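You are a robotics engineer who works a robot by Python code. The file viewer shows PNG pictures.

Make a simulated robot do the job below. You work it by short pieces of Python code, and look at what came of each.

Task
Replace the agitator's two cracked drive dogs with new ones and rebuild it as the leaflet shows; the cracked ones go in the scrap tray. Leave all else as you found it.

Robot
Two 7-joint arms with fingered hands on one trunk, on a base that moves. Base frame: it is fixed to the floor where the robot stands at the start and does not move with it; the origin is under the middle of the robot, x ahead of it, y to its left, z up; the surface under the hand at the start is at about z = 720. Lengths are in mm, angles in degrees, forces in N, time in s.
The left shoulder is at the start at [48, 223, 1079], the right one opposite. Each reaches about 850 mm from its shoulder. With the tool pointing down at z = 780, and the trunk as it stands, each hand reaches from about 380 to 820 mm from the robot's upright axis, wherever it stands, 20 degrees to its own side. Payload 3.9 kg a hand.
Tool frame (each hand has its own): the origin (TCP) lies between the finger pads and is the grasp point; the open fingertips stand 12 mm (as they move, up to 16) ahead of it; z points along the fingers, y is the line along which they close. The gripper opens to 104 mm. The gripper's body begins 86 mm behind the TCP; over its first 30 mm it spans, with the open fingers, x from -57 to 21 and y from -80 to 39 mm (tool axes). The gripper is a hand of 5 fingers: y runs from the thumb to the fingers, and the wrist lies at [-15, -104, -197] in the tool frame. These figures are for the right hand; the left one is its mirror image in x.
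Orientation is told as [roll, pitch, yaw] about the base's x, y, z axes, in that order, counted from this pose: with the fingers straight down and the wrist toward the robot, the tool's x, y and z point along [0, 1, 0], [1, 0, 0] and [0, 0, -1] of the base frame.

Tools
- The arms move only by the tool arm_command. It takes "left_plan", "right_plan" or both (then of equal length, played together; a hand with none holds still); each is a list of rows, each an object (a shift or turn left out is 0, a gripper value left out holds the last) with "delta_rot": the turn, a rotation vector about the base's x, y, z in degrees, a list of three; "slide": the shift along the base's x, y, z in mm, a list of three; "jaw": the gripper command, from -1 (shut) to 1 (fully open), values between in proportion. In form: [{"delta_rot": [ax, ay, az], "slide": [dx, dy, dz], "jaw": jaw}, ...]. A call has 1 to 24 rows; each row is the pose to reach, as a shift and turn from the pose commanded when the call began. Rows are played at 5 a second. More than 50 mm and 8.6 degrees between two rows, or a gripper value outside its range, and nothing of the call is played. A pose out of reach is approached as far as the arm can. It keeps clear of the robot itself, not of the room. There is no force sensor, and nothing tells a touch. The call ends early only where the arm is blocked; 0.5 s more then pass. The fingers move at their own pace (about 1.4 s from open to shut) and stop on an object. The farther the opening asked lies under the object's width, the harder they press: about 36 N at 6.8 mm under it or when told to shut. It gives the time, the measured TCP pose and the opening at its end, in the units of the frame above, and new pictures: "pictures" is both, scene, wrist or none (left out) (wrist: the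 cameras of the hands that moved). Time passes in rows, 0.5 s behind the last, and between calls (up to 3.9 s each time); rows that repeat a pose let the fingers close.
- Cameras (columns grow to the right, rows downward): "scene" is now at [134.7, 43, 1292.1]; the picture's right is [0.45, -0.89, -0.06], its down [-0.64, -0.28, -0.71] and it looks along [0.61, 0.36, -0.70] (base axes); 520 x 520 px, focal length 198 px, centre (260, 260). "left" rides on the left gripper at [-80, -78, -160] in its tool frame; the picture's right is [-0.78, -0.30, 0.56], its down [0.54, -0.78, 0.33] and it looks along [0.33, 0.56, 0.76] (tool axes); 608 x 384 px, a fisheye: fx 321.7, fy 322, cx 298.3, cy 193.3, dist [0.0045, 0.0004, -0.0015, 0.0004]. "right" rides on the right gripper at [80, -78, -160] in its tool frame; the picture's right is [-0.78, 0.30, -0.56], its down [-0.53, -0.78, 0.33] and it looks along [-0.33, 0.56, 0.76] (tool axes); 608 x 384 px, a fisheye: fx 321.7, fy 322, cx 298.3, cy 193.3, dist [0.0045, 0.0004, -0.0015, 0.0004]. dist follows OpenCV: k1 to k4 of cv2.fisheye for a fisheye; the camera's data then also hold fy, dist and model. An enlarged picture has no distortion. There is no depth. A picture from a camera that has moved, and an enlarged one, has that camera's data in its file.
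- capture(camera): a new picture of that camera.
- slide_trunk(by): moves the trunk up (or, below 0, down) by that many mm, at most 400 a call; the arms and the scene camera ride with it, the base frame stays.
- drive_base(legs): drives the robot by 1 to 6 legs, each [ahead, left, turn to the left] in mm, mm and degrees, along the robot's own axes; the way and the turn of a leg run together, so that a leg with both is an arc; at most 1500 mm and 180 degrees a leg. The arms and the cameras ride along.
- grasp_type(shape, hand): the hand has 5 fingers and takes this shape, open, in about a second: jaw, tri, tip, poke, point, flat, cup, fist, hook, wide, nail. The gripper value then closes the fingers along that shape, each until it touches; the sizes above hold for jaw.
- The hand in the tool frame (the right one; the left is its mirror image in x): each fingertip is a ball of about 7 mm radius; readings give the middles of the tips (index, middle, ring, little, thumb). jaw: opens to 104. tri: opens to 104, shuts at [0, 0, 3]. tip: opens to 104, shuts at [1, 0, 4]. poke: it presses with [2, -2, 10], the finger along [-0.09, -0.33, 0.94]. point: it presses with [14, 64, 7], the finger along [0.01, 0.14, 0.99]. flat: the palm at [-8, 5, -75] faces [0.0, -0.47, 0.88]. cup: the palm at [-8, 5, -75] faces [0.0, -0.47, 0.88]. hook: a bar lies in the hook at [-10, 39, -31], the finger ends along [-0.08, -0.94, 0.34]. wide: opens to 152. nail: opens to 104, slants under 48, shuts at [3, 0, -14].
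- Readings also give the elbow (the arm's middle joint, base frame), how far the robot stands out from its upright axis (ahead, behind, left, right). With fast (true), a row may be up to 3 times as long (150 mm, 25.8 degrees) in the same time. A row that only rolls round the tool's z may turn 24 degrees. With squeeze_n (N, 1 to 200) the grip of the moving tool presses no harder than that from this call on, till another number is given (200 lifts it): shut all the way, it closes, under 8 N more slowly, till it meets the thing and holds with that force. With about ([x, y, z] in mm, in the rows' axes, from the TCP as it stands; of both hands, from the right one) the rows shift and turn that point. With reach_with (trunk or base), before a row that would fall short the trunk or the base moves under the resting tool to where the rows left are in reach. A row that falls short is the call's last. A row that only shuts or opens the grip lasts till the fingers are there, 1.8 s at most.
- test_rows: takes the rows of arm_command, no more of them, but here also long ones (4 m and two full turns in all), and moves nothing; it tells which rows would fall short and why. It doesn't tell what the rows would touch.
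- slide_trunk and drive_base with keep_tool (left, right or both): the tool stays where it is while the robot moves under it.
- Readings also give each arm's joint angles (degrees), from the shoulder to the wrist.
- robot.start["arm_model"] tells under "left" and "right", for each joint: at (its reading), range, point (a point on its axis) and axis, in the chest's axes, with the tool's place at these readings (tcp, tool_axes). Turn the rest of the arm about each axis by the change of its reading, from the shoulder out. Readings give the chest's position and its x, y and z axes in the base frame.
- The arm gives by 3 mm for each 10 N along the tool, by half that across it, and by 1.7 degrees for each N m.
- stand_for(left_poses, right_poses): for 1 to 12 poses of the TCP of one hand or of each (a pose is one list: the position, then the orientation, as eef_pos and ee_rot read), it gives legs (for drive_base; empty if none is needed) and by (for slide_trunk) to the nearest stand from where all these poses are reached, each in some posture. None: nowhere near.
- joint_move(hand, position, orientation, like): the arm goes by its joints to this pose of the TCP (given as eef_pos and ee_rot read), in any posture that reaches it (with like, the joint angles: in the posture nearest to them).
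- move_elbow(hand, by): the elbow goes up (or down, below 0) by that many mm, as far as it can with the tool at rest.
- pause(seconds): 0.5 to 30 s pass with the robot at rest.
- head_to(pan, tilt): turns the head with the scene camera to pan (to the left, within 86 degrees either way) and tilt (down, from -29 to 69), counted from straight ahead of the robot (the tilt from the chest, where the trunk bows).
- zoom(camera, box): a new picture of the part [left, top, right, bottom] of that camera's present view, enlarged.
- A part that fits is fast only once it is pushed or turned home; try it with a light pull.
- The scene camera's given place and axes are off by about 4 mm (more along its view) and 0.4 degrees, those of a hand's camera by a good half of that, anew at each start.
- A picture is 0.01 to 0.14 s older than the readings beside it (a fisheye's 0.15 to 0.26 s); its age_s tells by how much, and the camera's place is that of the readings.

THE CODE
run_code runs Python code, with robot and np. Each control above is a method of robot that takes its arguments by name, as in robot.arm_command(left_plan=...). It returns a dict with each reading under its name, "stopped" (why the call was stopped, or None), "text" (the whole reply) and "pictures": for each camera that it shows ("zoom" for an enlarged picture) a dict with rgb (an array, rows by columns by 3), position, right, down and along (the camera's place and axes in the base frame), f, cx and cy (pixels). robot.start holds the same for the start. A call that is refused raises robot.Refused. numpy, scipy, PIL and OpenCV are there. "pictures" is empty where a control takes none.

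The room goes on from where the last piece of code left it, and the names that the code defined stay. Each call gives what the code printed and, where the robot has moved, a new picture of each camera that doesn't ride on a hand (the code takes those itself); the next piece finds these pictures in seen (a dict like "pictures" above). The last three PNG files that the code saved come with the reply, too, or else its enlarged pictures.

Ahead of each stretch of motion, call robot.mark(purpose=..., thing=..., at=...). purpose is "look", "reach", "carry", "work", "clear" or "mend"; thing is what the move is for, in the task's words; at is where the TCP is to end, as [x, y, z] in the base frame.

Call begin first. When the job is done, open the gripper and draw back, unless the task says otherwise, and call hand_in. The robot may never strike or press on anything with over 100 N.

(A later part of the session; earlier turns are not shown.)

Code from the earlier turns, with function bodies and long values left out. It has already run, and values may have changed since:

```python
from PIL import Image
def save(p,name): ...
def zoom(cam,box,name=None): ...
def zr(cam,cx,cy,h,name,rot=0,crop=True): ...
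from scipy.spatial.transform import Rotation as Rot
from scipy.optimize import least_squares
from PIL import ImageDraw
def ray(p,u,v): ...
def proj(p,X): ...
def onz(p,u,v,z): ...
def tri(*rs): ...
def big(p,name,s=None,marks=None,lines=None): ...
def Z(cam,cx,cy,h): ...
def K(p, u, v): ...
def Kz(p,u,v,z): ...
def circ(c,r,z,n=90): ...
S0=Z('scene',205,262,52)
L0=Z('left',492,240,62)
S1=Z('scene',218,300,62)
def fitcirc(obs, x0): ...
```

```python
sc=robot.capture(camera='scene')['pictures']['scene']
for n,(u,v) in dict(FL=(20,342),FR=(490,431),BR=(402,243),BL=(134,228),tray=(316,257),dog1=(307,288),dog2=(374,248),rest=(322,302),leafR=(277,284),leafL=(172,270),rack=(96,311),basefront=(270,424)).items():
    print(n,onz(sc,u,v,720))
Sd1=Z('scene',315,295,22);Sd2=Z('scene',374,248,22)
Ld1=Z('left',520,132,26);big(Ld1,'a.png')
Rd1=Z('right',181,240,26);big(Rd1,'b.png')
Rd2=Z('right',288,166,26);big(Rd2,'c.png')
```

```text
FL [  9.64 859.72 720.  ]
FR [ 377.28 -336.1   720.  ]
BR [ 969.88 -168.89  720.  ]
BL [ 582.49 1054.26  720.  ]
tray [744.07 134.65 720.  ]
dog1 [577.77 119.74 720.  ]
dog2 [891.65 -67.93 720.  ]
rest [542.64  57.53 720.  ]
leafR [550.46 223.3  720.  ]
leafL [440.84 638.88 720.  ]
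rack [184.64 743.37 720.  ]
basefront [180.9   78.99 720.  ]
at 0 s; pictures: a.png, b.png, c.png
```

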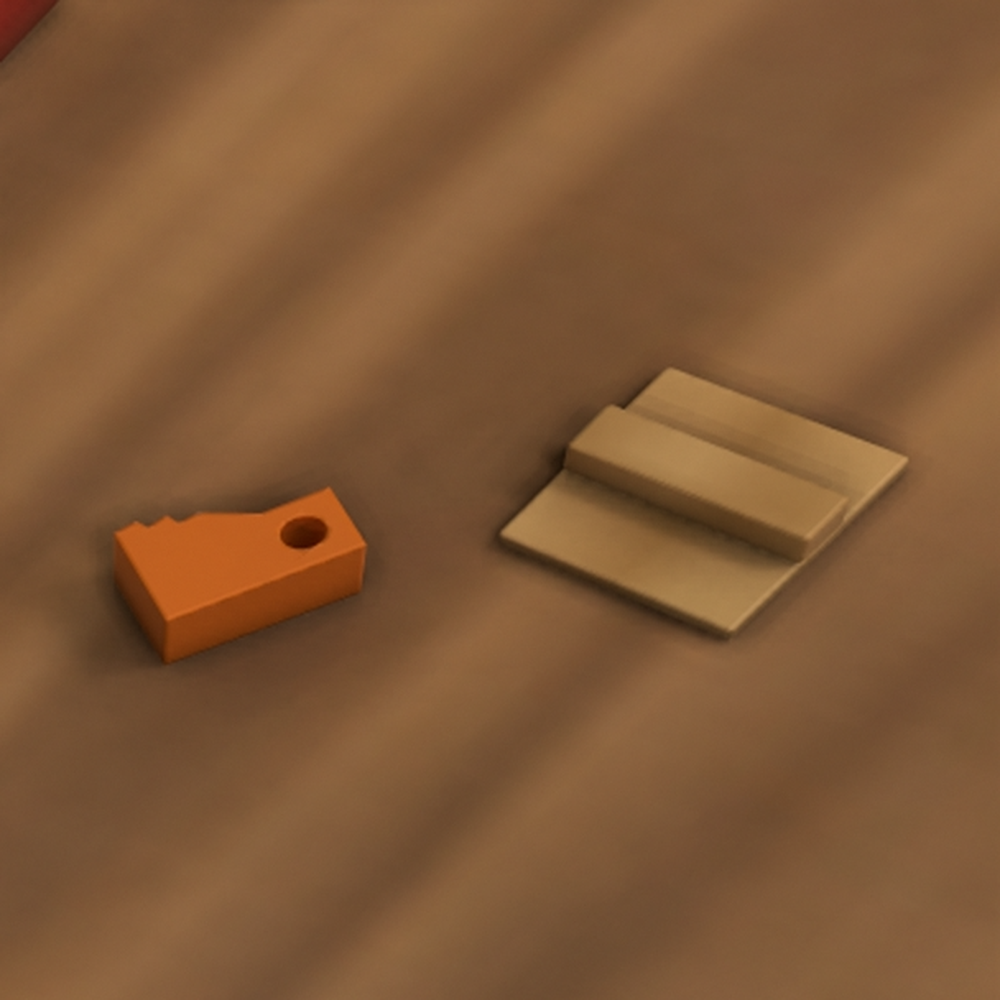

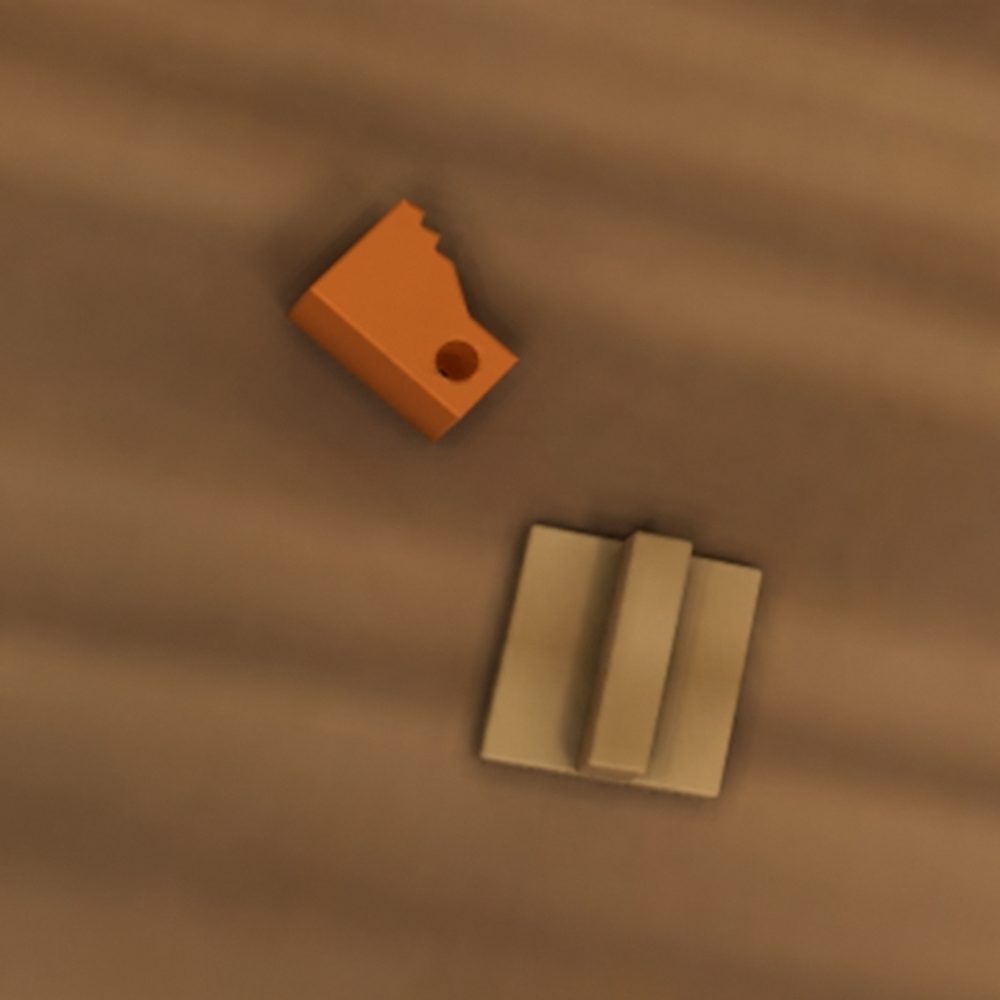

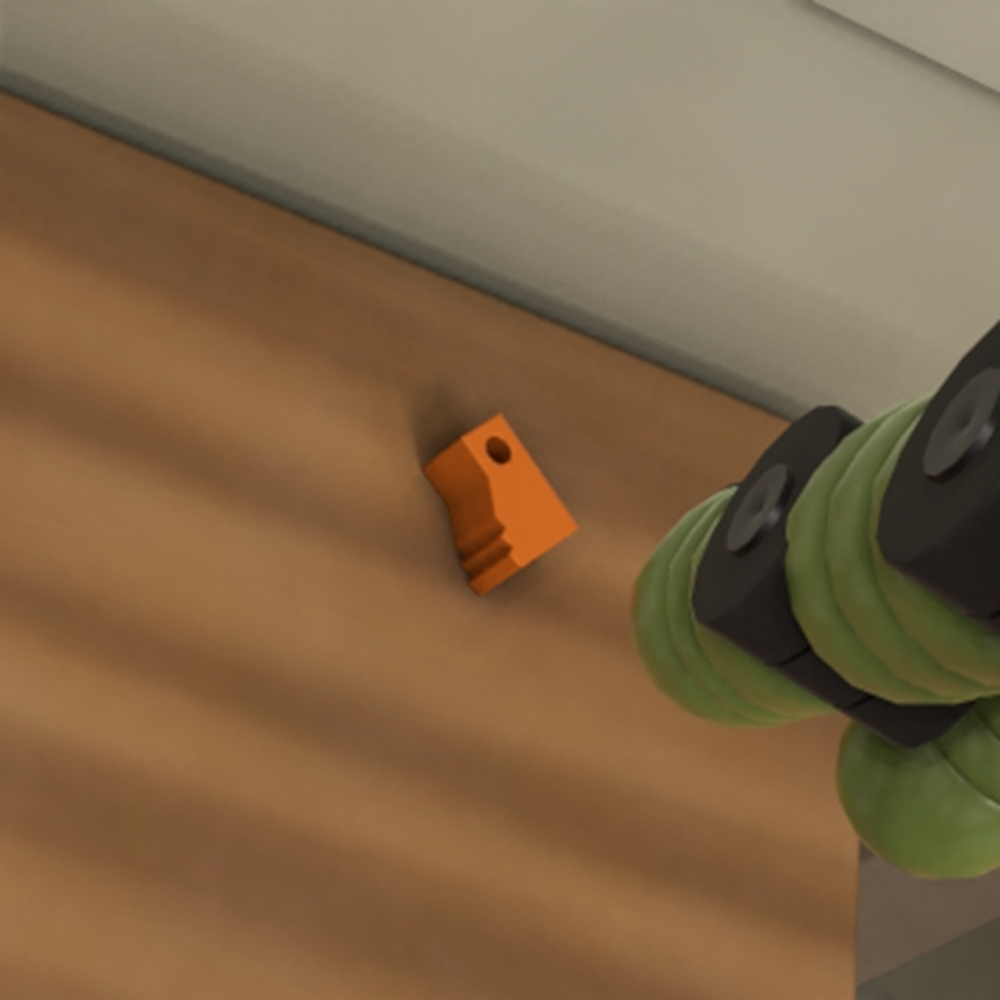

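```python
# dog corners: A back/hole end, B back/tooth end, C tooth tip, D front/hole end, H hole
d1={'A':[(397,416),(366,545),(459,416)],'B':[(209,312),(167,619),(313,287)],'C':[(286,223),(116,533),(405,199)],'D':[(444,355),(331,488),(518,359)],'H':[(378,362),(303,532),(457,360)],'Abot':[(384,486),(360,591),(435,441)],'Bbot':[(200,381),(166,662),(288,316)],
'r1':[(627,525),(570,447),(638,531)],'r2':[(695,531),(612,405),(692,543)],'r3':[(708,760),(847,497),(647,769)],'r4':[(637,757),(807,540),(589,763)],'p1':[(512,549),(500,535),(533,525)],'p2':[(791,579),(670,368),(762,571)],'p3':[(808,812),(908,457),(718,795)],'p4':[(517,780),(729,631),(481,756)]}
P1={}
for k,v in d1.items():
    X,e=tri(K(Sd1,*v[0]),K(Ld1,*v[1]),K(Rd1,*v[2]));P1[k]=X;print(k,X,np.round(e,1), tri(K(Ld1,*v[1]),K(Rd1,*v[2]))[0])
d2={'A':[(457,408),(500,414)],'B':[(625,495),(578,527)],'C':[(553,547),(523,568)],'D':[(412,442),(463,437)],'H':[(469,442),(498,450)],'Dbot':[(381,513),(425,470)]}
for k,v in d2.items():
    X,e=tri(K(Sd2,*v[0]),K(Rd2,*v[1]));print(k,X,np.round(e,1),Kz(Sd2,*v[0],736),Kz(Rd2,*v[1],736))
```

```text
A [557.56 105.4  732.37] [2.8 1.7 2.3] [554.81 107.77 737.41]
B [564.69 136.54 732.64] [2.4 1.6 1.9] [562.49 138.23 736.4 ]
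C [585.49 131.63 732.89] [2.9 1.7 2.2] [582.81 133.65 737.04]
D [570.66 102.25 733.16] [2.8 1.8 2.2] [568.09 104.45 737.33]
H [565.69 110.71 732.94] [2.6 1.5 2.1] [563.14 112.84 737.36]
Abot [557.75 105.17 714.39] [2.7 1.6 2.1] [555.3  107.31 718.74]
Bbot [564.37 136.5  715.54] [2.6 1.4 2. ] [561.86 138.4  720.09]
r1 [556.63  69.75 726.62] [2.8 1.9 2.2] [554.3   72.06 730.46]
r2 [559.17  60.67 727.28] [3.  1.8 2.4] [556.38  63.45 732.28]
r3 [522.19  49.04 726.76] [2.7 1.7 2.1] [520.12  51.42 730.56]
r4 [518.82  57.99 726.58] [2.5 1.6 2.1] [516.74  60.34 730.69]
p1 [552.02  84.35 717.8 ] [2.8 1.7 2.2] [549.6   86.65 722.06]
p2 [563.85  46.1  717.64] [3.  1.7 2.3] [561.07  48.96 722.54]
p3 [526.45  34.37 717.17] [2.7 1.5 2.3] [523.92  37.36 722.6 ]
p4 [514.49  72.59 717.1 ] [2.5 1.4 2.1] [512.32  74.96 721.75]
A [896.82 -52.52 731.18] [4.2 4.2] [894.11 -55.51 736.  ] [889.93 -46.74 736.  ]
B [883.65 -81.48 730.52] [4.3 4.3] [880.29 -84.26 736.  ] [876.28 -75.03 736.  ]
C [862.54 -71.65 732.17] [3.6 3.6] [860.86 -74.24 736.  ] [857.12 -66.57 736.  ]
D [885.42 -46.7  730.11] [3.9 3.9] [881.11 -49.31 736.  ] [877.95 -40.88 736.  ]
H [887.48 -55.46 731.36] [4.1 4.1] [884.99 -58.38 736.  ] [880.9 -49.8 736. ]
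Dbot [883.63 -46.55 714.32] [3.8 3.8] [858.79 -46.54 736.  ] [863.69 -35.89 736.  ]
at 0 s; pictures: none, as the robot has not moved
```

```python
R0=np.array([[0,1,0],[1,0,0],[0,0,-1.]]).T
def RM(rpy): return Rot.from_euler('xyz',rpy,degrees=True).as_matrix()@R0
def RPY(R): return Rot.from_matrix(R@R0.T).as_euler('xyz',degrees=True)
last=robot.start
def cur(h,r=None):
    r=r or last
    return np.array(r[h+'_eef_pos'],float),RM(r[h+'_ee_rot'])
def row(h,pos,R,base=None,jaw=None):
    p0,Rc=base or cur(h)
    d={'slide':[float(x) for x in np.array(pos)-p0],'delta_rot':[float(x) for x in Rot.from_matrix(R@Rc.T).as_rotvec(degrees=True)]}
    if jaw is not None:d['jaw']=float(jaw)
    return d
def test(h,poses):
    rows=[row(h,p[:3],RM(p[3:])) for p in poses]
    r=robot.test_rows(**{h+'_plan':rows});return r['text']
print(test('right',[[875,-62,800,0,0,-26],[875,-62,733,0,0,-26]]))
print(test('right',[[875,-62,800,0,0,64],[875,-62,733,0,0,64]]))
print(test('right',[[744,135,800,0,0,20]]))
for y in (-73,-30,17,60,107,150):
    print(y,test('right',[[343,316,1050,0,0,y],[343,316,960,0,0,y]]))
print(robot.stand_for(right_poses=[[875,-62,733,0,0,64],[343,316,960,0,0,17],[343,316,960,0,0,107],[570,122,733,0,0,77]])['text'])
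```

```text
right hand would fall short: row 1, 2 (row 1: the arm is stretched; short by 184.0 mm and 8.0 degrees; no clear posture reaches the last pose from here; it does with the base 100.0 mm ahead and 0.0 to the left and the trunk moved by -150.0; with reach_with the robot looks for a place from which the rows are in reach)
right fingertips at the last pose, as now bent (base frame): [[929.0, -83.0, 731.0], [923.0, -99.0, 730.0], [915.0, -114.0, 734.0], [907.0, -126.0, 753.0], [821.0, -37.0, 732.0]]
right hand would fall short: row 1, 2 (row 1: joint 7 at its end (1 is at the shoulder); short by 273.0 mm and 29.0 degrees; no clear posture reaches the last pose from here; it does with the base 200.0 mm ahead and 0.0 to the left and the trunk moved by -150.0; with reach_with the robot looks for a place from which the rows are in reach)
right fingertips at the last pose, as now bent (base frame): [[894.0, -8.0, 731.0], [910.0, -15.0, 730.0], [925.0, -22.0, 734.0], [938.0, -30.0, 753.0], [849.0, -116.0, 732.0]]
right hand would fall short: row 1 (row 1: joint 2 at its end (1 is at the shoulder); short by 76.0 mm and 3.0 degrees; the last pose is in reach with the trunk moved by -150.0 mm; with reach_with the robot looks for a place from which the rows are in reach)
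right fingertips at the last pose, as now bent (base frame): [[796.0, 160.0, 798.0], [803.0, 144.0, 797.0], [809.0, 128.0, 801.0], [812.0, 113.0, 820.0], [688.0, 114.0, 799.0]]
-73 right hand would fall short: row 1, 2 (row 1: the arm would meet the robot's body; short by 204.0 mm and 51.0 degrees; no clear posture reaches the last pose from here; it does with the base 0.0 mm ahead and 200.0 to the left and the trunk moved by 150.0; with reach_with the robot looks for a place from which the rows are in reach)
right fingertips at the last pose, as now bent (base frame): [[365.0, 261.0, 958.0], [349.0, 256.0, 957.0], [333.0, 251.0, 961.0], [318.0, 248.0, 980.0], [325.0, 372.0, 959.0]]
-30 right hand would fall short: row 1, 2 (row 1: the arm would meet the robot's body; short by 175.0 mm and 18.0 degrees; no clear posture reaches the last pose from here; it does with the base 0.0 mm ahead and 200.0 to the left; with reach_with the robot looks for a place from which the rows are in reach)
right fingertips at the last pose, as now bent (base frame): [[396.0, 291.0, 958.0], [388.0, 276.0, 957.0], [380.0, 261.0, 961.0], [370.0, 249.0, 980.0], [291.0, 345.0, 959.0]]
17 right hand would fall short: row 1, 2 (row 1: the arm would meet the robot's body; short by 121.0 mm and 7.0 degrees; no clear posture reaches the last pose from here; it does with the base 0.0 mm ahead and 100.0 to the left; it does with the tool turned by [14.0, 27.0, 0.0] degrees about the base axes; with reach_with the robot looks for a place from which the rows are in reach)
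right fingertips at the last pose, as now bent (base frame): [[396.0, 338.0, 958.0], [402.0, 322.0, 957.0], [407.0, 306.0, 961.0], [410.0, 291.0, 980.0], [286.0, 298.0, 959.0]]
60 right hand would fall short: row 1 (row 1: the arm would meet the robot's body; short by 10.0 mm and 2.0 degrees; another posture of the arm reaches the last pose; with reach_with the robot looks for a place from which the rows are in reach)
right fingertips at the last pose, as now bent (base frame): [[366.0, 368.0, 958.0], [381.0, 361.0, 957.0], [396.0, 352.0, 961.0], [408.0, 343.0, 980.0], [313.0, 264.0, 959.0]]
107 right hand would fall short: row 1, 2 (row 1: joint 7 at its end (1 is at the shoulder); short by 67.0 mm and 24.0 degrees; another posture of the arm reaches the last pose; with reach_with the robot looks for a place from which the rows are in reach)
right fingertips at the last pose, as now bent (base frame): [[320.0, 369.0, 958.0], [336.0, 375.0, 957.0], [352.0, 380.0, 961.0], [367.0, 382.0, 980.0], [360.0, 259.0, 959.0]]
150 right hand would fall short: row 1, 2 (row 1: joint 7 at its end (1 is at the shoulder); short by 136.0 mm and 70.0 degrees; no clear posture reaches the last pose from here; it does with the base 71.0 mm ahead and 71.0 to the left; it does with the tool turned by [29.0, 8.0, 0.0] degrees about the base axes; with reach_with the robot looks for a place from which the rows are in reach)
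right fingertips at the last pose, as now bent (base frame): [[289.0, 339.0, 958.0], [297.0, 354.0, 957.0], [305.0, 369.0, 961.0], [315.0, 381.0, 980.0], [394.0, 286.0, 959.0]]
legs: [[150.0, 0.0, 0.0], [0.0, 0.0, 60.0]]
by: 0.0
at 0 s; pictures: scene
```

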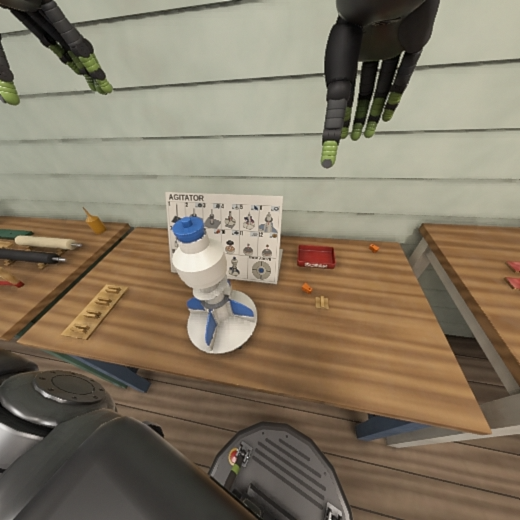

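```python
U=np.array([np.cos(np.radians(17.1)),np.sin(np.radians(17.1))]);Wv=np.array([-U[1],U[0]])
def uw(u,w): return u*U+w*Wv
def sf(**k):
    r=robot.stand_for(**k)
    legs=r.get('legs')
    if legs is None: return r['text']
    x,y,h=last['robot x, y, heading']
    for a,l,t in legs:
        hh=np.radians(h);x+=a*np.cos(hh)-l*np.sin(hh);y+=a*np.sin(hh)+l*np.cos(hh);h+=t
    return legs,r['by'],'u,w,h',round(x*U[0]+y*U[1]),round(x*Wv[0]+y*Wv[1]),round(h)
for u in (800,850,900,950,1000,1050,1100,1200):
    p=uw(u,-200);print(u,sf(right_poses=[[p[0],p[1],760,0,0,17]]))
for u in (800,850,900,950,1000):
    p=uw(u,-200);q=uw(u,200);print(u,sf(right_poses=[[p[0],p[1],860,0,0,17]],left_poses=[[q[0],q[1],860,0,0,17]]))
```

```text
800 ([[150.0, 75.0, 0.0]], -100.0, 'u,w,h', 164, 26, 0)
850 ([[150.0, 75.0, 0.0], [0.0, 0.0, 15.0]], -100.0, 'u,w,h', 164, 26, 15)
900 ([[150.0, 75.0, 0.0], [0.0, 0.0, 30.0]], -100.0, 'u,w,h', 164, 26, 30)
950 ([[150.0, -75.0, 0.0], [0.0, 0.0, 60.0]], -100.0, 'u,w,h', 119, -117, 60)
1000 ([[150.0, -75.0, 0.0], [0.0, 0.0, 60.0]], -100.0, 'u,w,h', 119, -117, 60)
1050 ([[225.0, 75.0, 0.0], [0.0, 0.0, 60.0]], 100.0, 'u,w,h', 235, 4, 60)
1100 legs: None
by: None
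1200 legs: None
by: None
800 ([[225.0, 75.0, 0.0]], 0.0, 'u,w,h', 235, 4, 0)
850 ([[150.0, 75.0, 0.0], [0.0, 0.0, 15.0]], -100.0, 'u,w,h', 164, 26, 15)
900 ([[300.0, 75.0, 0.0], [0.0, 0.0, 15.0]], 100.0, 'u,w,h', 307, -19, 15)
950 ([[300.0, 75.0, 0.0], [0.0, 0.0, 15.0]], 100.0, 'u,w,h', 307, -19, 15)
1000 ([[300.0, 75.0, 0.0], [0.0, 0.0, 15.0]], 100.0, 'u,w,h', 307, -19, 15)
at 0 s; pictures: scene
```

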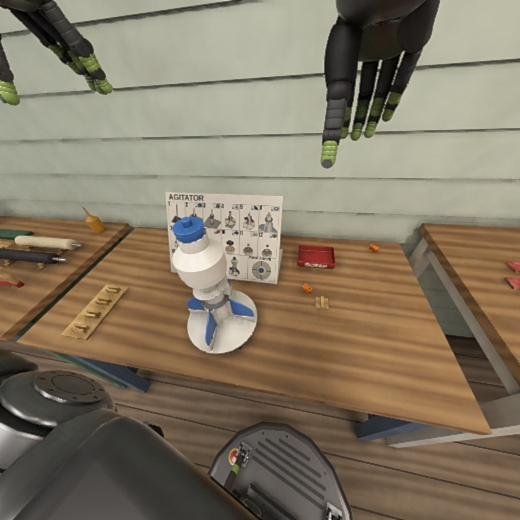

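```python
AM=robot.start['arm_model']
def rodr(a,t):
    a=np.array(a)/np.linalg.norm(a);Kk=np.array([[0,-a[2],a[1]],[a[2],0,-a[0]],[-a[1],a[0],0]])
    return np.eye(3)+np.sin(t)*Kk+(1-np.cos(t))*Kk@Kk
def fk(h,q):
    m=AM[h];R=np.eye(3);t=np.zeros(3);pts=[];axs=[]
    for i in range(7):
        p=np.array(m['point'][i]);a=np.array(m['axis'][i])
        pts.append(R@p+t);axs.append(R@a)
        Ri=rodr(a,np.radians(q[i]-m['at'][i]))
        t=t+R@(p-Ri@p);R=R@Ri
    return R@np.array(m['tcp'])+t,R@np.array(m['tool_axes']).T,np.array(pts),np.array(axs)
def ik(h,P,R,q0,it=60):
    lo,hi=np.array(AM[h]['range']).T;q=np.array(q0,float)
    for _ in range(it):
        p,Rr,pts,axs=fk(h,q)
        e=np.r_[P-p,200*Rot.from_matrix(R@Rr.T).as_rotvec()]
        J=np.vstack([np.cross(axs,p-pts).T,200*axs.T])
        mid=(lo+hi)/2;g=-((q-mid)/((hi-lo)/2))**7*0.1
        Ji=J.T@np.linalg.inv(J@J.T+100*np.eye(6))
        dq=Ji@e+(np.eye(7)-Ji@J)@g
        dq=np.degrees(dq);dq*=min(1,20/max(abs(dq).max(),1e-9))
        q=np.clip(q+dq,lo,hi)
    p,Rr,pts,axs=fk(h,q)
    return q,np.linalg.norm(np.r_[P-p,200*Rot.from_matrix(R@Rr.T).as_rotvec()]),pts
Cp=np.array(robot.start['chest position']);Ca=np.array(robot.start['chest axes']).T
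def tostart(st,pose):
    # pose as seen from a stand st=(x,y,h) expressed as if the robot stood at the start
    c,s=np.cos(np.radians(st[2])),np.sin(np.radians(st[2]))
    dx,dy=pose[0]-st[0],pose[1]-st[1]
    R=Rot.from_euler('z',-st[2],degrees=True).as_matrix()@RM(pose[3:])
    return [c*dx+s*dy-1.5,-s*dx+c*dy-1.5,pose[2],*RPY(R)]
def reach(h,st,pose,dz=0,seeds=None):
    p=tostart(st,pose);P=Ca.T@(np.array(p[:3])-Cp-[0,0,dz]);R=Ca.T@RM(p[3:])
    best=None
    sg=1 if h=='left' else -1
    for q0 in seeds or ([40,40,0,80,0,0,0],[30,70,20*sg,90,90*sg,-60*sg,0],[70,30,-40*sg,70,90*sg,-60*sg,0],AM[h]['at']):
        q,e,pts=ik(h,P,R,q0,40)
        lo,hi=np.array(AM[h]['range']).T;mg=np.minimum(q-lo,hi-q).min()
        if e<3 and (best is None or mg>best[0]):best=(mg,q,pts[3])
    return best
import time
t=time.time()
for st in [(150,0,60),(150,0,45),(200,0,50),(170,-40,50),(130,0,50)]:
    print(st,'u',np.dot(st[:2],U))
    for nm,pose in [('dog2',[875,-62,733,0,0,64]),('dog2b',[875,-62,733,0,0,-26]),('tray',[744,135,780,0,0,30]),('dog1',[570,122,733,0,0,77])]+[('ag%d'%y,[343,316,960,0,0,y]) for y in (-30,0,30,60,90,120,150,180)]:
        b=reach('right',st,pose);print('  ',nm,None if b is None else (round(b[0]),np.round(b[1]).tolist(),np.round(b[2]).tolist()))
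print(time.time()-t)
```

```text
(150, 0, 60) u 143.36895221974953
   dog2 (42, [17.0, 105.0, -66.0, 80.0, 9.0, 26.0, 84.0], [27.0, -546.0, 67.0])
   dog2b (35, [9.0, 102.0, -44.0, 100.0, -129.0, 56.0, -62.0], [45.0, -549.0, 57.0])
   tray (22, [88.0, 91.0, -101.0, 122.0, -140.0, 60.0, -101.0], [56.0, -553.0, -5.0])
   dog1 (5, [72.0, 94.0, -105.0, 139.0, -157.0, 38.0, -121.0], [36.0, -554.0, -5.0])
   ag-30 (14, [137.0, -4.0, -114.0, 97.0, -54.0, 101.0, -6.0], [268.0, -183.0, 231.0])
   ag0 (19, [138.0, -0.0, -110.0, 109.0, -69.0, 96.0, -24.0], [263.0, -205.0, 240.0])
   ag30 (23, [136.0, 8.0, -105.0, 121.0, -86.0, 91.0, -43.0], [272.0, -251.0, 231.0])
   ag60 (14, [127.0, 19.0, -99.0, 130.0, -102.0, 86.0, -68.0], [292.0, -316.0, 189.0])
   ag90 (11, [95.0, 28.0, -69.0, 133.0, 66.0, -95.0, 69.0], [337.0, -362.0, 31.0])
   ag120 (16, [83.0, 31.0, -57.0, 128.0, 75.0, -86.0, 30.0], [329.0, -378.0, -26.0])
   ag150 (26, [83.0, 31.0, -57.0, 118.0, 94.0, -81.0, -6.0], [328.0, -380.0, -25.0])
   ag180 (30, [89.0, 28.0, -64.0, 105.0, 113.0, -85.0, -40.0], [339.0, -361.0, 2.0])
(150, 0, 45) u 143.36895221974953
   dog2 (65, [18.0, 74.0, -18.0, 75.0, 99.0, -48.0, -39.0], [87.0, -539.0, -84.0])
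   dog2b (31, [88.0, 75.0, -106.0, 92.0, -133.0, 71.0, -75.0], [146.0, -536.0, -9.0])
   tray (28, [90.0, 66.0, -100.0, 112.0, -136.0, 62.0, -104.0], [190.0, -517.0, -3.0])
   dog1 (13, [75.0, 72.0, -99.0, 131.0, -143.0, 43.0, -133.0], [155.0, -531.0, -35.0])
   ag-30 (5, [135.0, -18.0, -108.0, 85.0, -59.0, 104.0, -16.0], [260.0, -105.0, 211.0])
   ag0 (10, [136.0, -13.0, -104.0, 99.0, -74.0, 97.0, -33.0], [264.0, -135.0, 222.0])
   ag30 (19, [130.0, -4.0, -98.0, 111.0, -92.0, 92.0, -52.0], [289.0, -184.0, 209.0])
   ag60 (24, [124.0, 7.0, -95.0, 120.0, -105.0, 81.0, -78.0], [311.0, -243.0, 183.0])
   ag90 (22, [113.0, 16.0, -88.0, 122.0, -108.0, 70.0, -113.0], [333.0, -298.0, 128.0])
   ag120 (28, [85.0, 14.0, -62.0, 116.0, 75.0, -83.0, 21.0], [361.0, -289.0, -20.0])
   ag150 (36, [88.0, 14.0, -64.0, 104.0, 97.0, -79.0, -16.0], [362.0, -287.0, -5.0])
   ag180 (30, [95.0, 10.0, -72.0, 91.0, 117.0, -85.0, -51.0], [364.0, -261.0, 32.0])
(200, 0, 50) u 191.158602959666
   dog2 (44, [1.0, 103.0, -38.0, 91.0, -23.0, 18.0, 112.0], [54.0, -548.0, 59.0])
   dog2b (27, [87.0, 86.0, -106.0, 107.0, -137.0, 75.0, -67.0], [81.0, -551.0, -9.0])
   tray (19, [89.0, 74.0, -101.0, 125.0, -142.0, 68.0, -95.0], [151.0, -534.0, -7.0])
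   dog1 (3, [66.0, 75.0, -96.0, 141.0, -157.0, 51.0, -120.0], [132.0, -537.0, -45.0])
   ag-30 (3, [135.0, -20.0, -107.0, 85.0, -54.0, 104.0, -9.0], [255.0, -96.0, 211.0])
   ag0 (7, [137.0, -16.0, -103.0, 98.0, -69.0, 98.0, -27.0], [253.0, -118.0, 225.0])
   ag30 (15, [134.0, -8.0, -98.0, 111.0, -86.0, 92.0, -45.0], [274.0, -160.0, 221.0])
   ag60 (23, [128.0, 2.0, -95.0, 121.0, -101.0, 83.0, -68.0], [298.0, -217.0, 202.0])
   ag90 (19, [96.0, 9.0, -73.0, 125.0, 63.0, -94.0, 71.0], [364.0, -259.0, 42.0])
   ag120 (23, [86.0, 12.0, -63.0, 121.0, 71.0, -85.0, 32.0], [363.0, -279.0, -14.0])
   ag150 (33, [86.0, 13.0, -63.0, 111.0, 91.0, -80.0, -5.0], [363.0, -282.0, -13.0])
   ag180 (32, [92.0, 10.0, -69.0, 98.0, 111.0, -83.0, -41.0], [365.0, -262.0, 16.0])
(170, -40, 50) u 150.72319950642398
   dog2 (32, [-34.0, 94.0, 10.0, 84.0, 124.0, -26.0, -41.0], [70.0, -552.0, 9.0])
   dog2b (30, [88.0, 78.0, -106.0, 98.0, -134.0, 75.0, -69.0], [126.0, -542.0, -9.0])
   tray (26, [91.0, 67.0, -101.0, 115.0, -138.0, 66.0, -97.0], [187.0, -519.0, -3.0])
   dog1 (11, [73.0, 70.0, -97.0, 133.0, -149.0, 49.0, -124.0], [164.0, -526.0, -42.0])
   ag-30 (3, [132.0, -20.0, -110.0, 76.0, -58.0, 106.0, -17.0], [266.0, -94.0, 198.0])
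   ag0 (8, [134.0, -15.0, -106.0, 91.0, -74.0, 99.0, -34.0], [269.0, -124.0, 212.0])
   ag30 (17, [129.0, -6.0, -100.0, 104.0, -91.0, 93.0, -53.0], [292.0, -172.0, 203.0])
   ag60 (27, [124.0, 4.0, -97.0, 114.0, -104.0, 82.0, -77.0], [312.0, -230.0, 183.0])
   ag90 (27, [114.0, 14.0, -90.0, 117.0, -108.0, 71.0, -111.0], [334.0, -286.0, 132.0])
   ag120 (31, [85.0, 12.0, -61.0, 112.0, 72.0, -84.0, 22.0], [363.0, -278.0, -21.0])
   ag150 (36, [88.0, 13.0, -64.0, 101.0, 94.0, -79.0, -14.0], [363.0, -279.0, -4.0])
   ag180 (31, [95.0, 8.0, -72.0, 86.0, 115.0, -84.0, -50.0], [365.0, -254.0, 32.0])
(130, 0, 50) u 124.25309192378292
   dog2 (44, [9.0, 84.0, -22.0, 71.0, 120.0, -40.0, -49.0], [65.0, -550.0, -39.0])
   dog2b (32, [88.0, 81.0, -106.0, 90.0, -132.0, 68.0, -77.0], [111.0, -546.0, -9.0])
   tray (28, [89.0, 74.0, -100.0, 112.0, -136.0, 60.0, -106.0], [148.0, -535.0, -5.0])
   dog1 (13, [74.0, 80.0, -99.0, 131.0, -143.0, 39.0, -134.0], [112.0, -545.0, -24.0])
   ag-30 (12, [135.0, -11.0, -112.0, 90.0, -58.0, 102.0, -14.0], [269.0, -144.0, 221.0])
   ag0 (17, [136.0, -6.0, -107.0, 103.0, -74.0, 96.0, -32.0], [270.0, -174.0, 228.0])
   ag30 (26, [133.0, 3.0, -103.0, 115.0, -91.0, 89.0, -51.0], [283.0, -223.0, 220.0])
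   ag60 (20, [124.0, 14.0, -96.0, 124.0, -105.0, 83.0, -78.0], [308.0, -288.0, 178.0])
   ag90 (19, [90.0, 20.0, -66.0, 125.0, 63.0, -94.0, 58.0], [355.0, -318.0, 6.0])
   ag120 (25, [83.0, 22.0, -59.0, 119.0, 77.0, -84.0, 20.0], [349.0, -333.0, -25.0])
   ag150 (35, [86.0, 22.0, -62.0, 108.0, 97.0, -80.0, -16.0], [350.0, -332.0, -10.0])
   ag180 (30, [94.0, 18.0, -71.0, 95.0, 117.0, -85.0, -51.0], [356.0, -308.0, 26.0])
7.638866901397705
at 0 s; pictures: none, as the robot has not moved
```

```python
def etest(h,st,poses):
    t=test(h,[tostart(st,p) for p in poses]);return t.split('\n')[0][:330]
for st in [(150,0,45),(150,-30,45),(130,-20,42),(140,-20,50)]:
    print(st)
    hd=st[2]
    for y in (hd-80,hd-60,hd-30,hd,hd+30,hd+50,hd+70):
        print('  R ag',y,etest('right',st,[[343,316,1080,0,0,hd],[343,316,1030,0,0,y],[343,316,955,0,0,y]])[:160])
    print('  R dog2',etest('right',st,[[343,316,1080,0,0,hd],[600,100,1000,0,0,hd],[875,-62,800,0,0,64],[875,-62,733,0,0,64]]))
    print('  R dog1',etest('right',st,[[343,316,1080,0,0,hd],[570,122,1000,0,0,77],[570,122,733,0,0,77]]))
    print('  R rest',etest('right',st,[[343,316,1080,0,0,hd],[538,61,1000,0,0,85],[538,61,733,0,0,85]]))
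    print('  L',etest('left',st,[[343,316,1180,0,0,hd-20],[343,316,1040,0,0,hd-20],[343,316,1140,0,0,hd-20],[231,542,1100,0,0,hd-20],[231,542,735,0,0,hd-20]]))
```

```text
(150, 0, 45)
  R ag -35 every row is in reach
  R ag -15 every row is in reach
  R ag 15 every row is in reach
  R ag 45 every row is in reach
  R ag 75 every row is in reach
  R ag 95 every row is in reach
  R ag 115 every row is in reach
  R dog2 right hand would fall short: row 3, 4 (row 3: joint 7 at its end (1 is at the shoulder); short by 144.0 mm and 7.0 degrees; another posture of the arm reaches the last pose; with reach_with the robot looks for a place from which the rows are in reach)
  R dog1 every row is in reach
  R rest right hand would fall short: row 3 (row 3: joint 4 at its end (1 is at the shoulder); short by 233.0 mm and 0.0 degrees; another posture of the arm reaches the last pose; with reach_with the robot looks for a place from which the rows are in reach)
  L every row is in reach
(150, -30, 45)
  R ag -35 right hand would fall short: row 2, 3 (row 2: the arm would meet the robot's body; short by 12.0 mm and 20.0 degrees; another posture of the arm reaches the las
  R ag -15 every row is in reach
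  R ag 15 every row is in reach
  R ag 45 every row is in reach
  R ag 75 every row is in reach
  R ag 95 every row is in reach
  R ag 115 every row is in reach
  R dog2 right hand would fall short: row 3, 4 (row 3: joint 7 at its end (1 is at the shoulder); short by 125.0 mm and 7.0 degrees; another posture of the arm reaches the last pose; with reach_with the robot looks for a place from which the rows are in reach)
  R dog1 every row is in reach
  R rest right hand would fall short: row 3 (row 3: joint 4 at its end (1 is at the shoulder); short by 177.0 mm and 0.0 degrees; another posture of the arm reaches the last pose; with reach_with the robot looks for a place from which the rows are in reach)
  L every row is in reach
(130, -20, 42)
  R ag -38 right hand would fall short: row 2, 3 (row 2: the arm would meet the robot's body; short by 11.0 mm and 19.0 degrees; another posture of the arm reaches the las
  R ag -18 every row is in reach
  R ag 12 every row is in reach
  R ag 42 every row is in reach
  R ag 72 every row is in reach
  R ag 92 every row is in reach
  R ag 112 every row is in reach
  R dog2 right hand would fall short: row 3, 4 (row 3: joint 7 at its end (1 is at the shoulder); short by 136.0 mm and 9.0 degrees; another posture of the arm reaches the last pose; with reach_with the robot looks for a place from which the rows are in reach)
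  R dog1 every row is in reach
  R rest every row is in reach
  L every row is in reach
(140, -20, 50)
  R ag -30 every row is in reach
  R ag -10 every row is in reach
  R ag 20 every row is in reach
  R ag 50 every row is in reach
  R ag 80 every row is in reach
  R ag 100 every row is in reach
  R ag 120 every row is in reach
  R dog2 right hand would fall short: row 3, 4 (row 3: joint 7 at its end (1 is at the shoulder); short by 154.0 mm and 6.0 degrees; another posture of the arm reaches the last pose; with reach_with the robot looks for a place from which the rows are in reach)
  R dog1 every row is in reach
  R rest right hand would fall short: row 3 (row 3: joint 4 at its end (1 is at the shoulder); short by 229.0 mm and 0.0 degrees; another posture of the arm reaches the last pose; with reach_with the robot looks for a place from which the rows are in reach)
  L left hand would fall short: row 1, 2 (row 1: the arm would meet the other arm; short by 37.0 mm and 2.0 degrees; another posture of the arm reaches the last pose; with reach_with the robot looks for a place from which the rows are in reach)
at 0 s; pictures: scene
```

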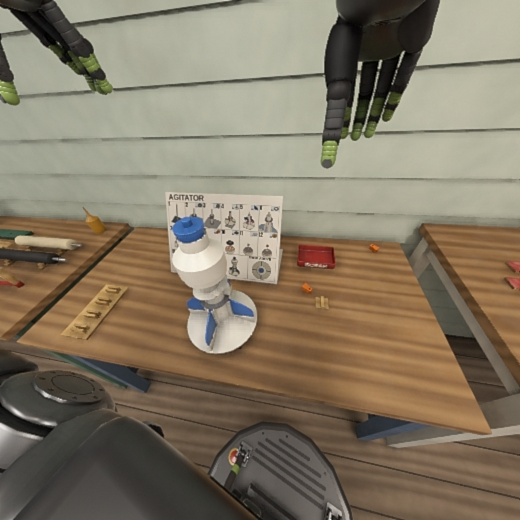

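```python
ST=(135,-15,43)
Bs=[[90,50,-70,110,70,-80,70],[60,60,-50,100,70,-60,40]]
for nm,pose in [('ready',[560,170,1080,0,0,90]),('dog2',[875,-62,733,0,0,64]),('tray',[744,135,780,0,0,60]),('dog1',[570,122,733,0,0,77]),('rest',[538,61,733,0,0,80]),('lay',[660,-40,733,0,0,50])]+[('ag%d'%y,[343,316,960,0,0,y]) for y in (-20,17,60,107,150,197)]:
    b=reach('right',ST,pose,seeds=Bs);print('  ',nm,None if b is None else (round(b[0]),np.round(b[1]).tolist(),np.round(b[2]).tolist()))
print(tostart(ST,[560,170,1080,0,0,90]))
lf=robot.capture(camera='left')['pictures']['left']
print('leaf TR',tri(ray(sc,283,196),ray(lf,402,66)),'TL',tri(ray(sc,165.5,192),ray(lf,257,226)),'BR',tri(ray(sc,277,284),ray(lf,479,167)))
print('legs',onz(sc,358,440,0),onz(sc,150,392,0))
```

```text
ready (31, [109.0, 53.0, -64.0, 113.0, 100.0, -83.0, 17.0], [236.0, -478.0, 75.0])
   dog2 (61, [44.0, 73.0, -46.0, 69.0, 103.0, -47.0, -40.0], [128.0, -534.0, -71.0])
   tray (44, [73.0, 64.0, -76.0, 100.0, 63.0, -49.0, 25.0], [193.0, -512.0, -43.0])
   dog1 (18, [63.0, 67.0, -82.0, 126.0, 43.0, -47.0, 37.0], [172.0, -519.0, -65.0])
   rest (9, [57.0, 78.0, -83.0, 135.0, 39.0, -41.0, 36.0], [115.0, -542.0, -46.0])
   lay (17, [58.0, 94.0, -85.0, 127.0, 35.0, -33.0, 56.0], [37.0, -554.0, 3.0])
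   ag-20 (4, [135.0, -19.0, -108.0, 84.0, 115.0, -101.0, 153.0], [258.0, -102.0, 212.0])
   ag17 (14, [130.0, -9.0, -100.0, 102.0, 92.0, -95.0, 132.0], [287.0, -157.0, 204.0])
   ag60 (28, [115.0, 6.0, -89.0, 116.0, 70.0, -87.0, 95.0], [336.0, -240.0, 141.0])
   ag107 (30, [99.0, 16.0, -76.0, 114.0, 76.0, -72.0, 36.0], [355.0, -299.0, 54.0])
   ag150 (36, [94.0, 13.0, -71.0, 98.0, 103.0, -74.0, -23.0], [362.0, -283.0, 28.0])
   ag197 (20, [98.0, 1.0, -76.0, 75.0, 123.0, -95.0, -74.0], [364.0, -213.0, 51.0])
[np.float64(435.49501979970967), np.float64(-156.04886822701533), 1080, np.float64(0.0), np.float64(0.0), np.float64(47.0)]
leaf TR (array([690.91, 265.89, 986.05]), [2.217139334406964, 2.217139334406831]) TL (array([572.48, 667.42, 987.6 ]), [0.9369853382733044, 0.9369853382733593]) BR (array([546.94, 224.96, 719.18]), [3.8575574991643222, 3.8575574991645416])
legs [ 373.38 -273.      0.  ] [ 59.25 795.72   0.  ]
at 0 s; pictures: none, as the robot has not moved
```

```python
def do(r,show=True):
    global last
    last=r
    if show:
        for h in ('left','right'):
            print(h,r[h+'_eef_pos'],r[h+'_ee_rot'],'w',r[h+'_gripper_width'],'q',r[h+'_joint angles'])
        print('t',r['clock'],'stopped',r['stopped'],'base',r['robot x, y, heading'],'chest',r['chest position'])
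    return r
robot.mark(purpose='reach',thing='agitator',at=[560,170,1080])
r=do(robot.joint_move(hand='right',position=[436,-156,1080],orientation=[0,0,47],like=[109,53,-64,113,100,-83,17]))
print(r['text'])
```

```text
left [328.0, 443.2, 1280.2] [-0.1, 0.0, 0.0] w 103.7 q [23.9, 123.2, 27.5, 84.4, 120.6, -95.8, 9.9]
right [436.2, -156.0, 1080.5] [-0.4, -0.2, 47.2] w 103.7 q [107.1, 53.2, -63.1, 112.6, 99.2, -83.6, 16.6]
t 5.4 stopped None base [-1.5, -1.5, -0.2] chest [7.5, 1.8, 1086.2]
clock: 5.4
left_eef_pos: [328.0, 443.2, 1280.2]
left_ee_rot: [-0.1, 0.0, 0.0]
left_gripper_width: 103.7
left_shape: jaw
left_fingertips: [[-5.9, 58.5, 2.9], [10.5, 59.3, 4.0], [28.3, 60.2, 0.5], [43.2, 57.3, -18.1], [0.3, -60.4, 1.8]]
left_joint angles: [23.9, 123.2, 27.5, 84.4, 120.6, -95.8, 9.9]
left_elbow: [10.0, 491.1, 1267.8]
right_eef_pos: [436.2, -156.0, 1080.5]
right_ee_rot: [-0.4, -0.2, 47.2]
right_gripper_width: 103.7
right_shape: jaw
right_fingertips: [[5.9, 58.1, 2.8], [-10.8, 59.8, 3.7], [-28.5, 59.3, -0.5], [-43.1, 57.0, -18.3], [-0.4, -58.6, 2.6]]
right_joint angles: [107.1, 53.2, -63.1, 112.6, 99.2, -83.6, 16.6]
right_elbow: [254.5, -476.9, 1126.7]
trunk travel left (down, up): [-200.0, 191.0]
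robot x, y, heading: [-1.5, -1.5, -0.2]
stands out: [517.0, 414.0, 566.0, 550.0]
chest position: [7.5, 1.8, 1086.2]
chest axes: [[0.9917, -0.0001, -0.1284], [0.0, 1.0, -0.0007], [0.1284, 0.0007, 0.9917]]
head pan, tilt: [27.3, 37.8]
at 5 s; pictures: scene
```

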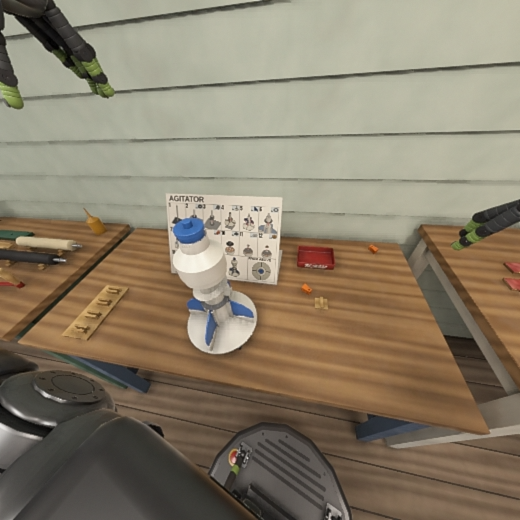

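```python
def ZW(cam,X,h):
    p=robot.capture(camera=cam)['pictures'][cam]
    u,v=proj(p,X)[0];H,W=p['rgb'].shape[:2]
    u=min(max(u,h),W-h);v=min(max(v,h),H-h)
    return zoom(cam,[int(round(u-h)),int(round(v-h)),int(round(u-h))+2*h,int(round(v-h))+2*h])
R1=robot.capture(camera='right')['pictures']['right'];save(R1,'a.png')
R1d1=ZW('right',[552,90,730],30);big(R1d1,'b.png')
R1d2=ZW('right',[875,-62,730],30);big(R1d2,'c.png')
for st in [(135,-15,43),(120,-15,43)]:
    print(st)
    for y in (-20,0,17,60,107,150,197):
        print('  R ag',y,etest('right',st,[[343,316,1080,0,0,75],[343,316,1030,0,0,y],[343,316,955,0,0,y]])[:160])
    print('  R dog2',etest('right',st,[[343,316,1080,0,0,60],[600,100,1000,0,0,60],[744,135,780,0,0,60],[875,-62,800,0,0,64],[875,-62,733,0,0,64],[800,0,900,0,0,64],[343,316,1060,0,0,17],[343,316,960,0,0,17]]))
    print('  R dog1',etest('right',st,[[343,316,1080,0,0,60],[570,122,1000,0,0,77],[570,122,733,0,0,77]]))
    print('  R rest',etest('right',st,[[343,316,1080,0,0,80],[538,61,1000,0,0,85],[538,61,733,0,0,85]]))
    print('  R lay',etest('right',st,[[343,316,1080,0,0,80],[560,100,1000,0,0,85],[660,20,733,0,0,80],[720,-50,733,0,0,80]]))
    for y in (43,23,3,-17):
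        print('  L',y,etest('left',st,[[343,316,1180,0,0,y],[343,316,1040,0,0,y],[343,316,1140,0,0,y],[231,542,1100,0,0,y],[231,542,735,0,0,y]]))
```

```text
(135, -15, 43)
  R ag -20 every row is in reach
  R ag 0 every row is in reach
  R ag 17 every row is in reach
  R ag 60 every row is in reach
  R ag 107 every row is in reach
  R ag 150 every row is in reach
  R ag 197 every row is in reach
  R dog2 every row is in reach
  R dog1 every row is in reach
  R rest every row is in reach
  R lay every row is in reach
  L 43 every row is in reach
  L 23 every row is in reach
  L 3 every row is in reach
  L -17 every row is in reach
(120, -15, 43)
  R ag -20 every row is in reach
  R ag 0 every row is in reach
  R ag 17 every row is in reach
  R ag 60 every row is in reach
  R ag 107 every row is in reach
  R ag 150 every row is in reach
  R ag 197 every row is in reach
  R dog2 every row is in reach
  R dog1 every row is in reach
  R rest every row is in reach
  R lay every row is in reach
  L 43 every row is in reach
  L 23 every row is in reach
  L 3 every row is in reach
  L -17 every row is in reach
at 5 s; pictures: scene, a.png, b.png, c.png
```

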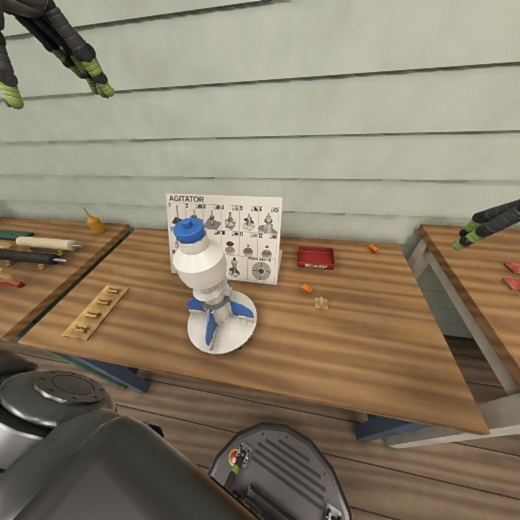

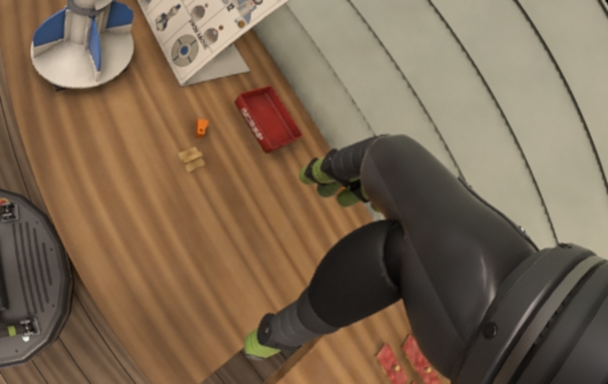

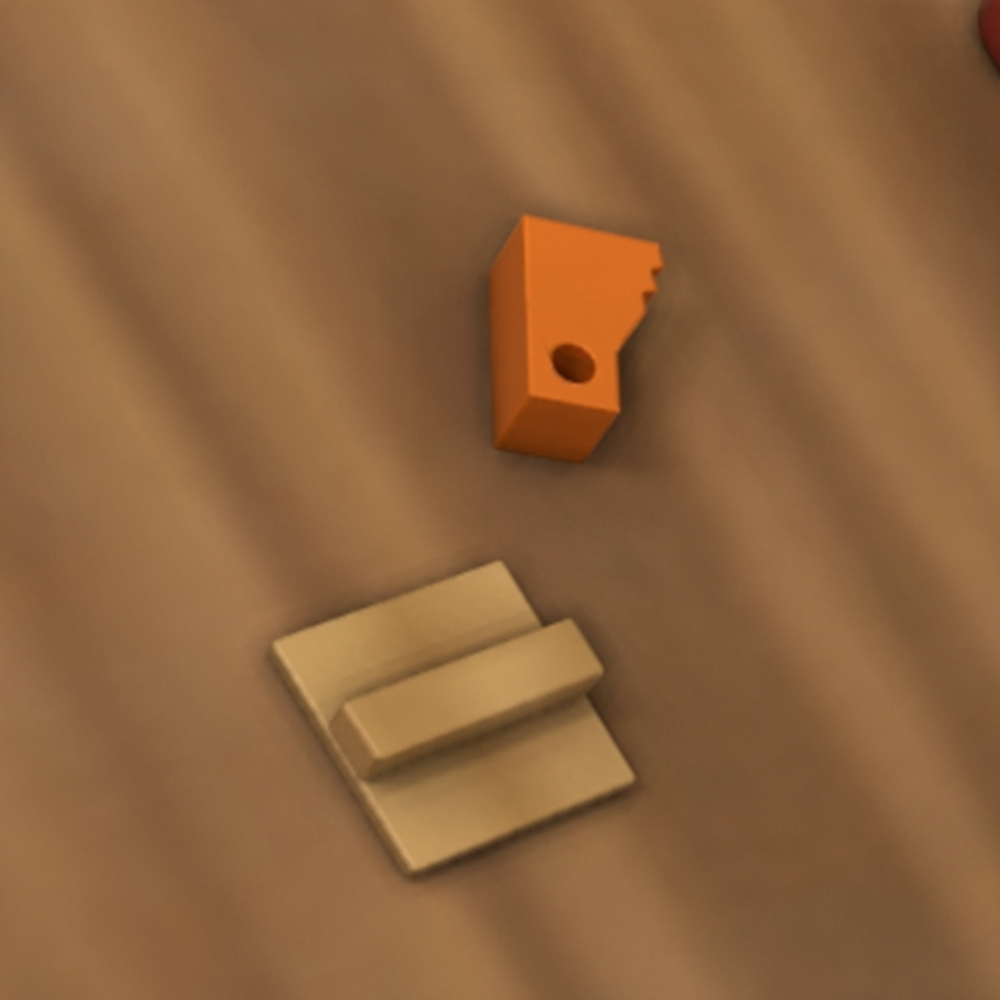

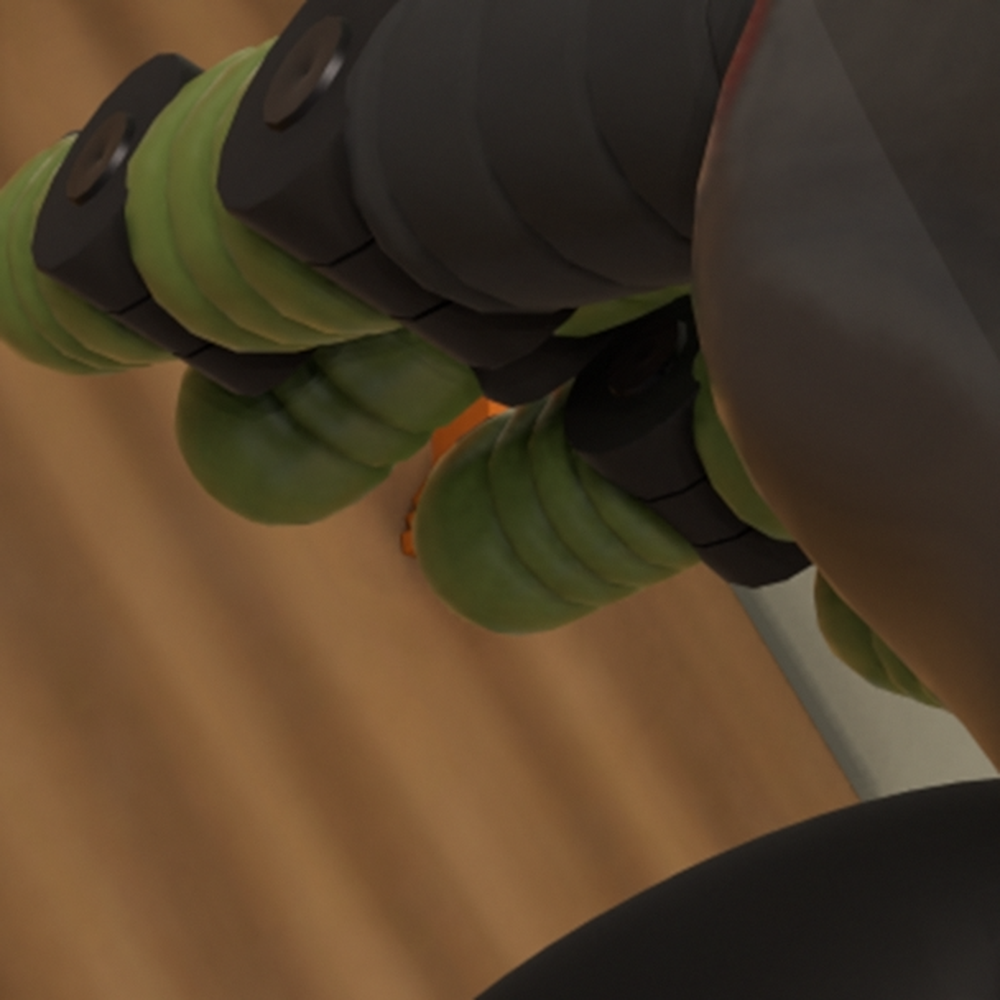

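```python
LTL=np.array([572.5,667.4,987.5]);LTR=np.array([690.9,265.9,987.0]);LBR=np.array([546.9,225,720.5])
LE1=(LTR-LTL)/np.linalg.norm(LTR-LTL);LE2=(LBR-LTR);LE2-=LE1*(LE2@LE1);LH=np.linalg.norm(LE2);LE2/=LH;LW=np.linalg.norm(LTR-LTL)
print(LW,LH)
LV=[]
def leafshots(cam,tag):
    p=robot.capture(camera=cam)['pictures'][cam];H,W=p['rgb'].shape[:2];out=[]
    for a in (0.17,0.5,0.83):
        for b in (0.3,0.75):
            X=LTL+a*LW*LE1+b*LH*LE2
            if (X-p['position'])@p['along']<50: continue
            u,v=proj(p,X)[0]
            if not(-10<u<W+10 and -10<v<H+10): continue
            h=int(min(120,max(30,p['f']*105/np.linalg.norm(X-p['position']))))
            u=int(min(max(u,h),W-h));v=int(min(max(v,h),H-h))
            out.append(zoom(cam,[u-h,v-h,u+h,v+h]))
    LV.append((cam,tag,out));return len(out)
for c in ('scene','left','right'): print(c,leafshots(c,'s1'))
S1d1=ZW('scene',[552,90,730],22);L1d1=ZW('left',[552,90,730],26)
robot.mark(purpose='reach',thing='agitator',at=[560,170,1080])
th=np.radians(43);a=Rot.from_euler('z',-th/2).apply([133,-15,0])/(np.sin(th/2)/(th/2));print(a)
r=do(robot.drive_base(legs=[[float(a[0]),float(a[1]),43]]));print(r['stands out'])
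```

```text
418.594147116273 305.6626598450847
scene 6
left 6
right 3
[121.07 -64.2    0.  ]
left [84.7, 532.6, 1280.2] [-0.1, 0.0, 41.5] w 103.7 q [23.9, 123.2, 27.5, 84.4, 120.6, -95.8, 9.9]
right [564.2, 155.4, 1079.9] [-0.3, -0.1, 88.7] w 103.7 q [107.0, 53.2, -63.1, 112.7, 99.1, -83.6, 16.6]
t 7.9 stopped None base [136.5, -17.8, 41.5] chest [139.8, -12.5, 1086.2]
[517.0, 415.0, 565.0, 550.0]
at 8 s; pictures: scene, 152_zoom.png, 154_zoom.png, 156_zoom.png
```

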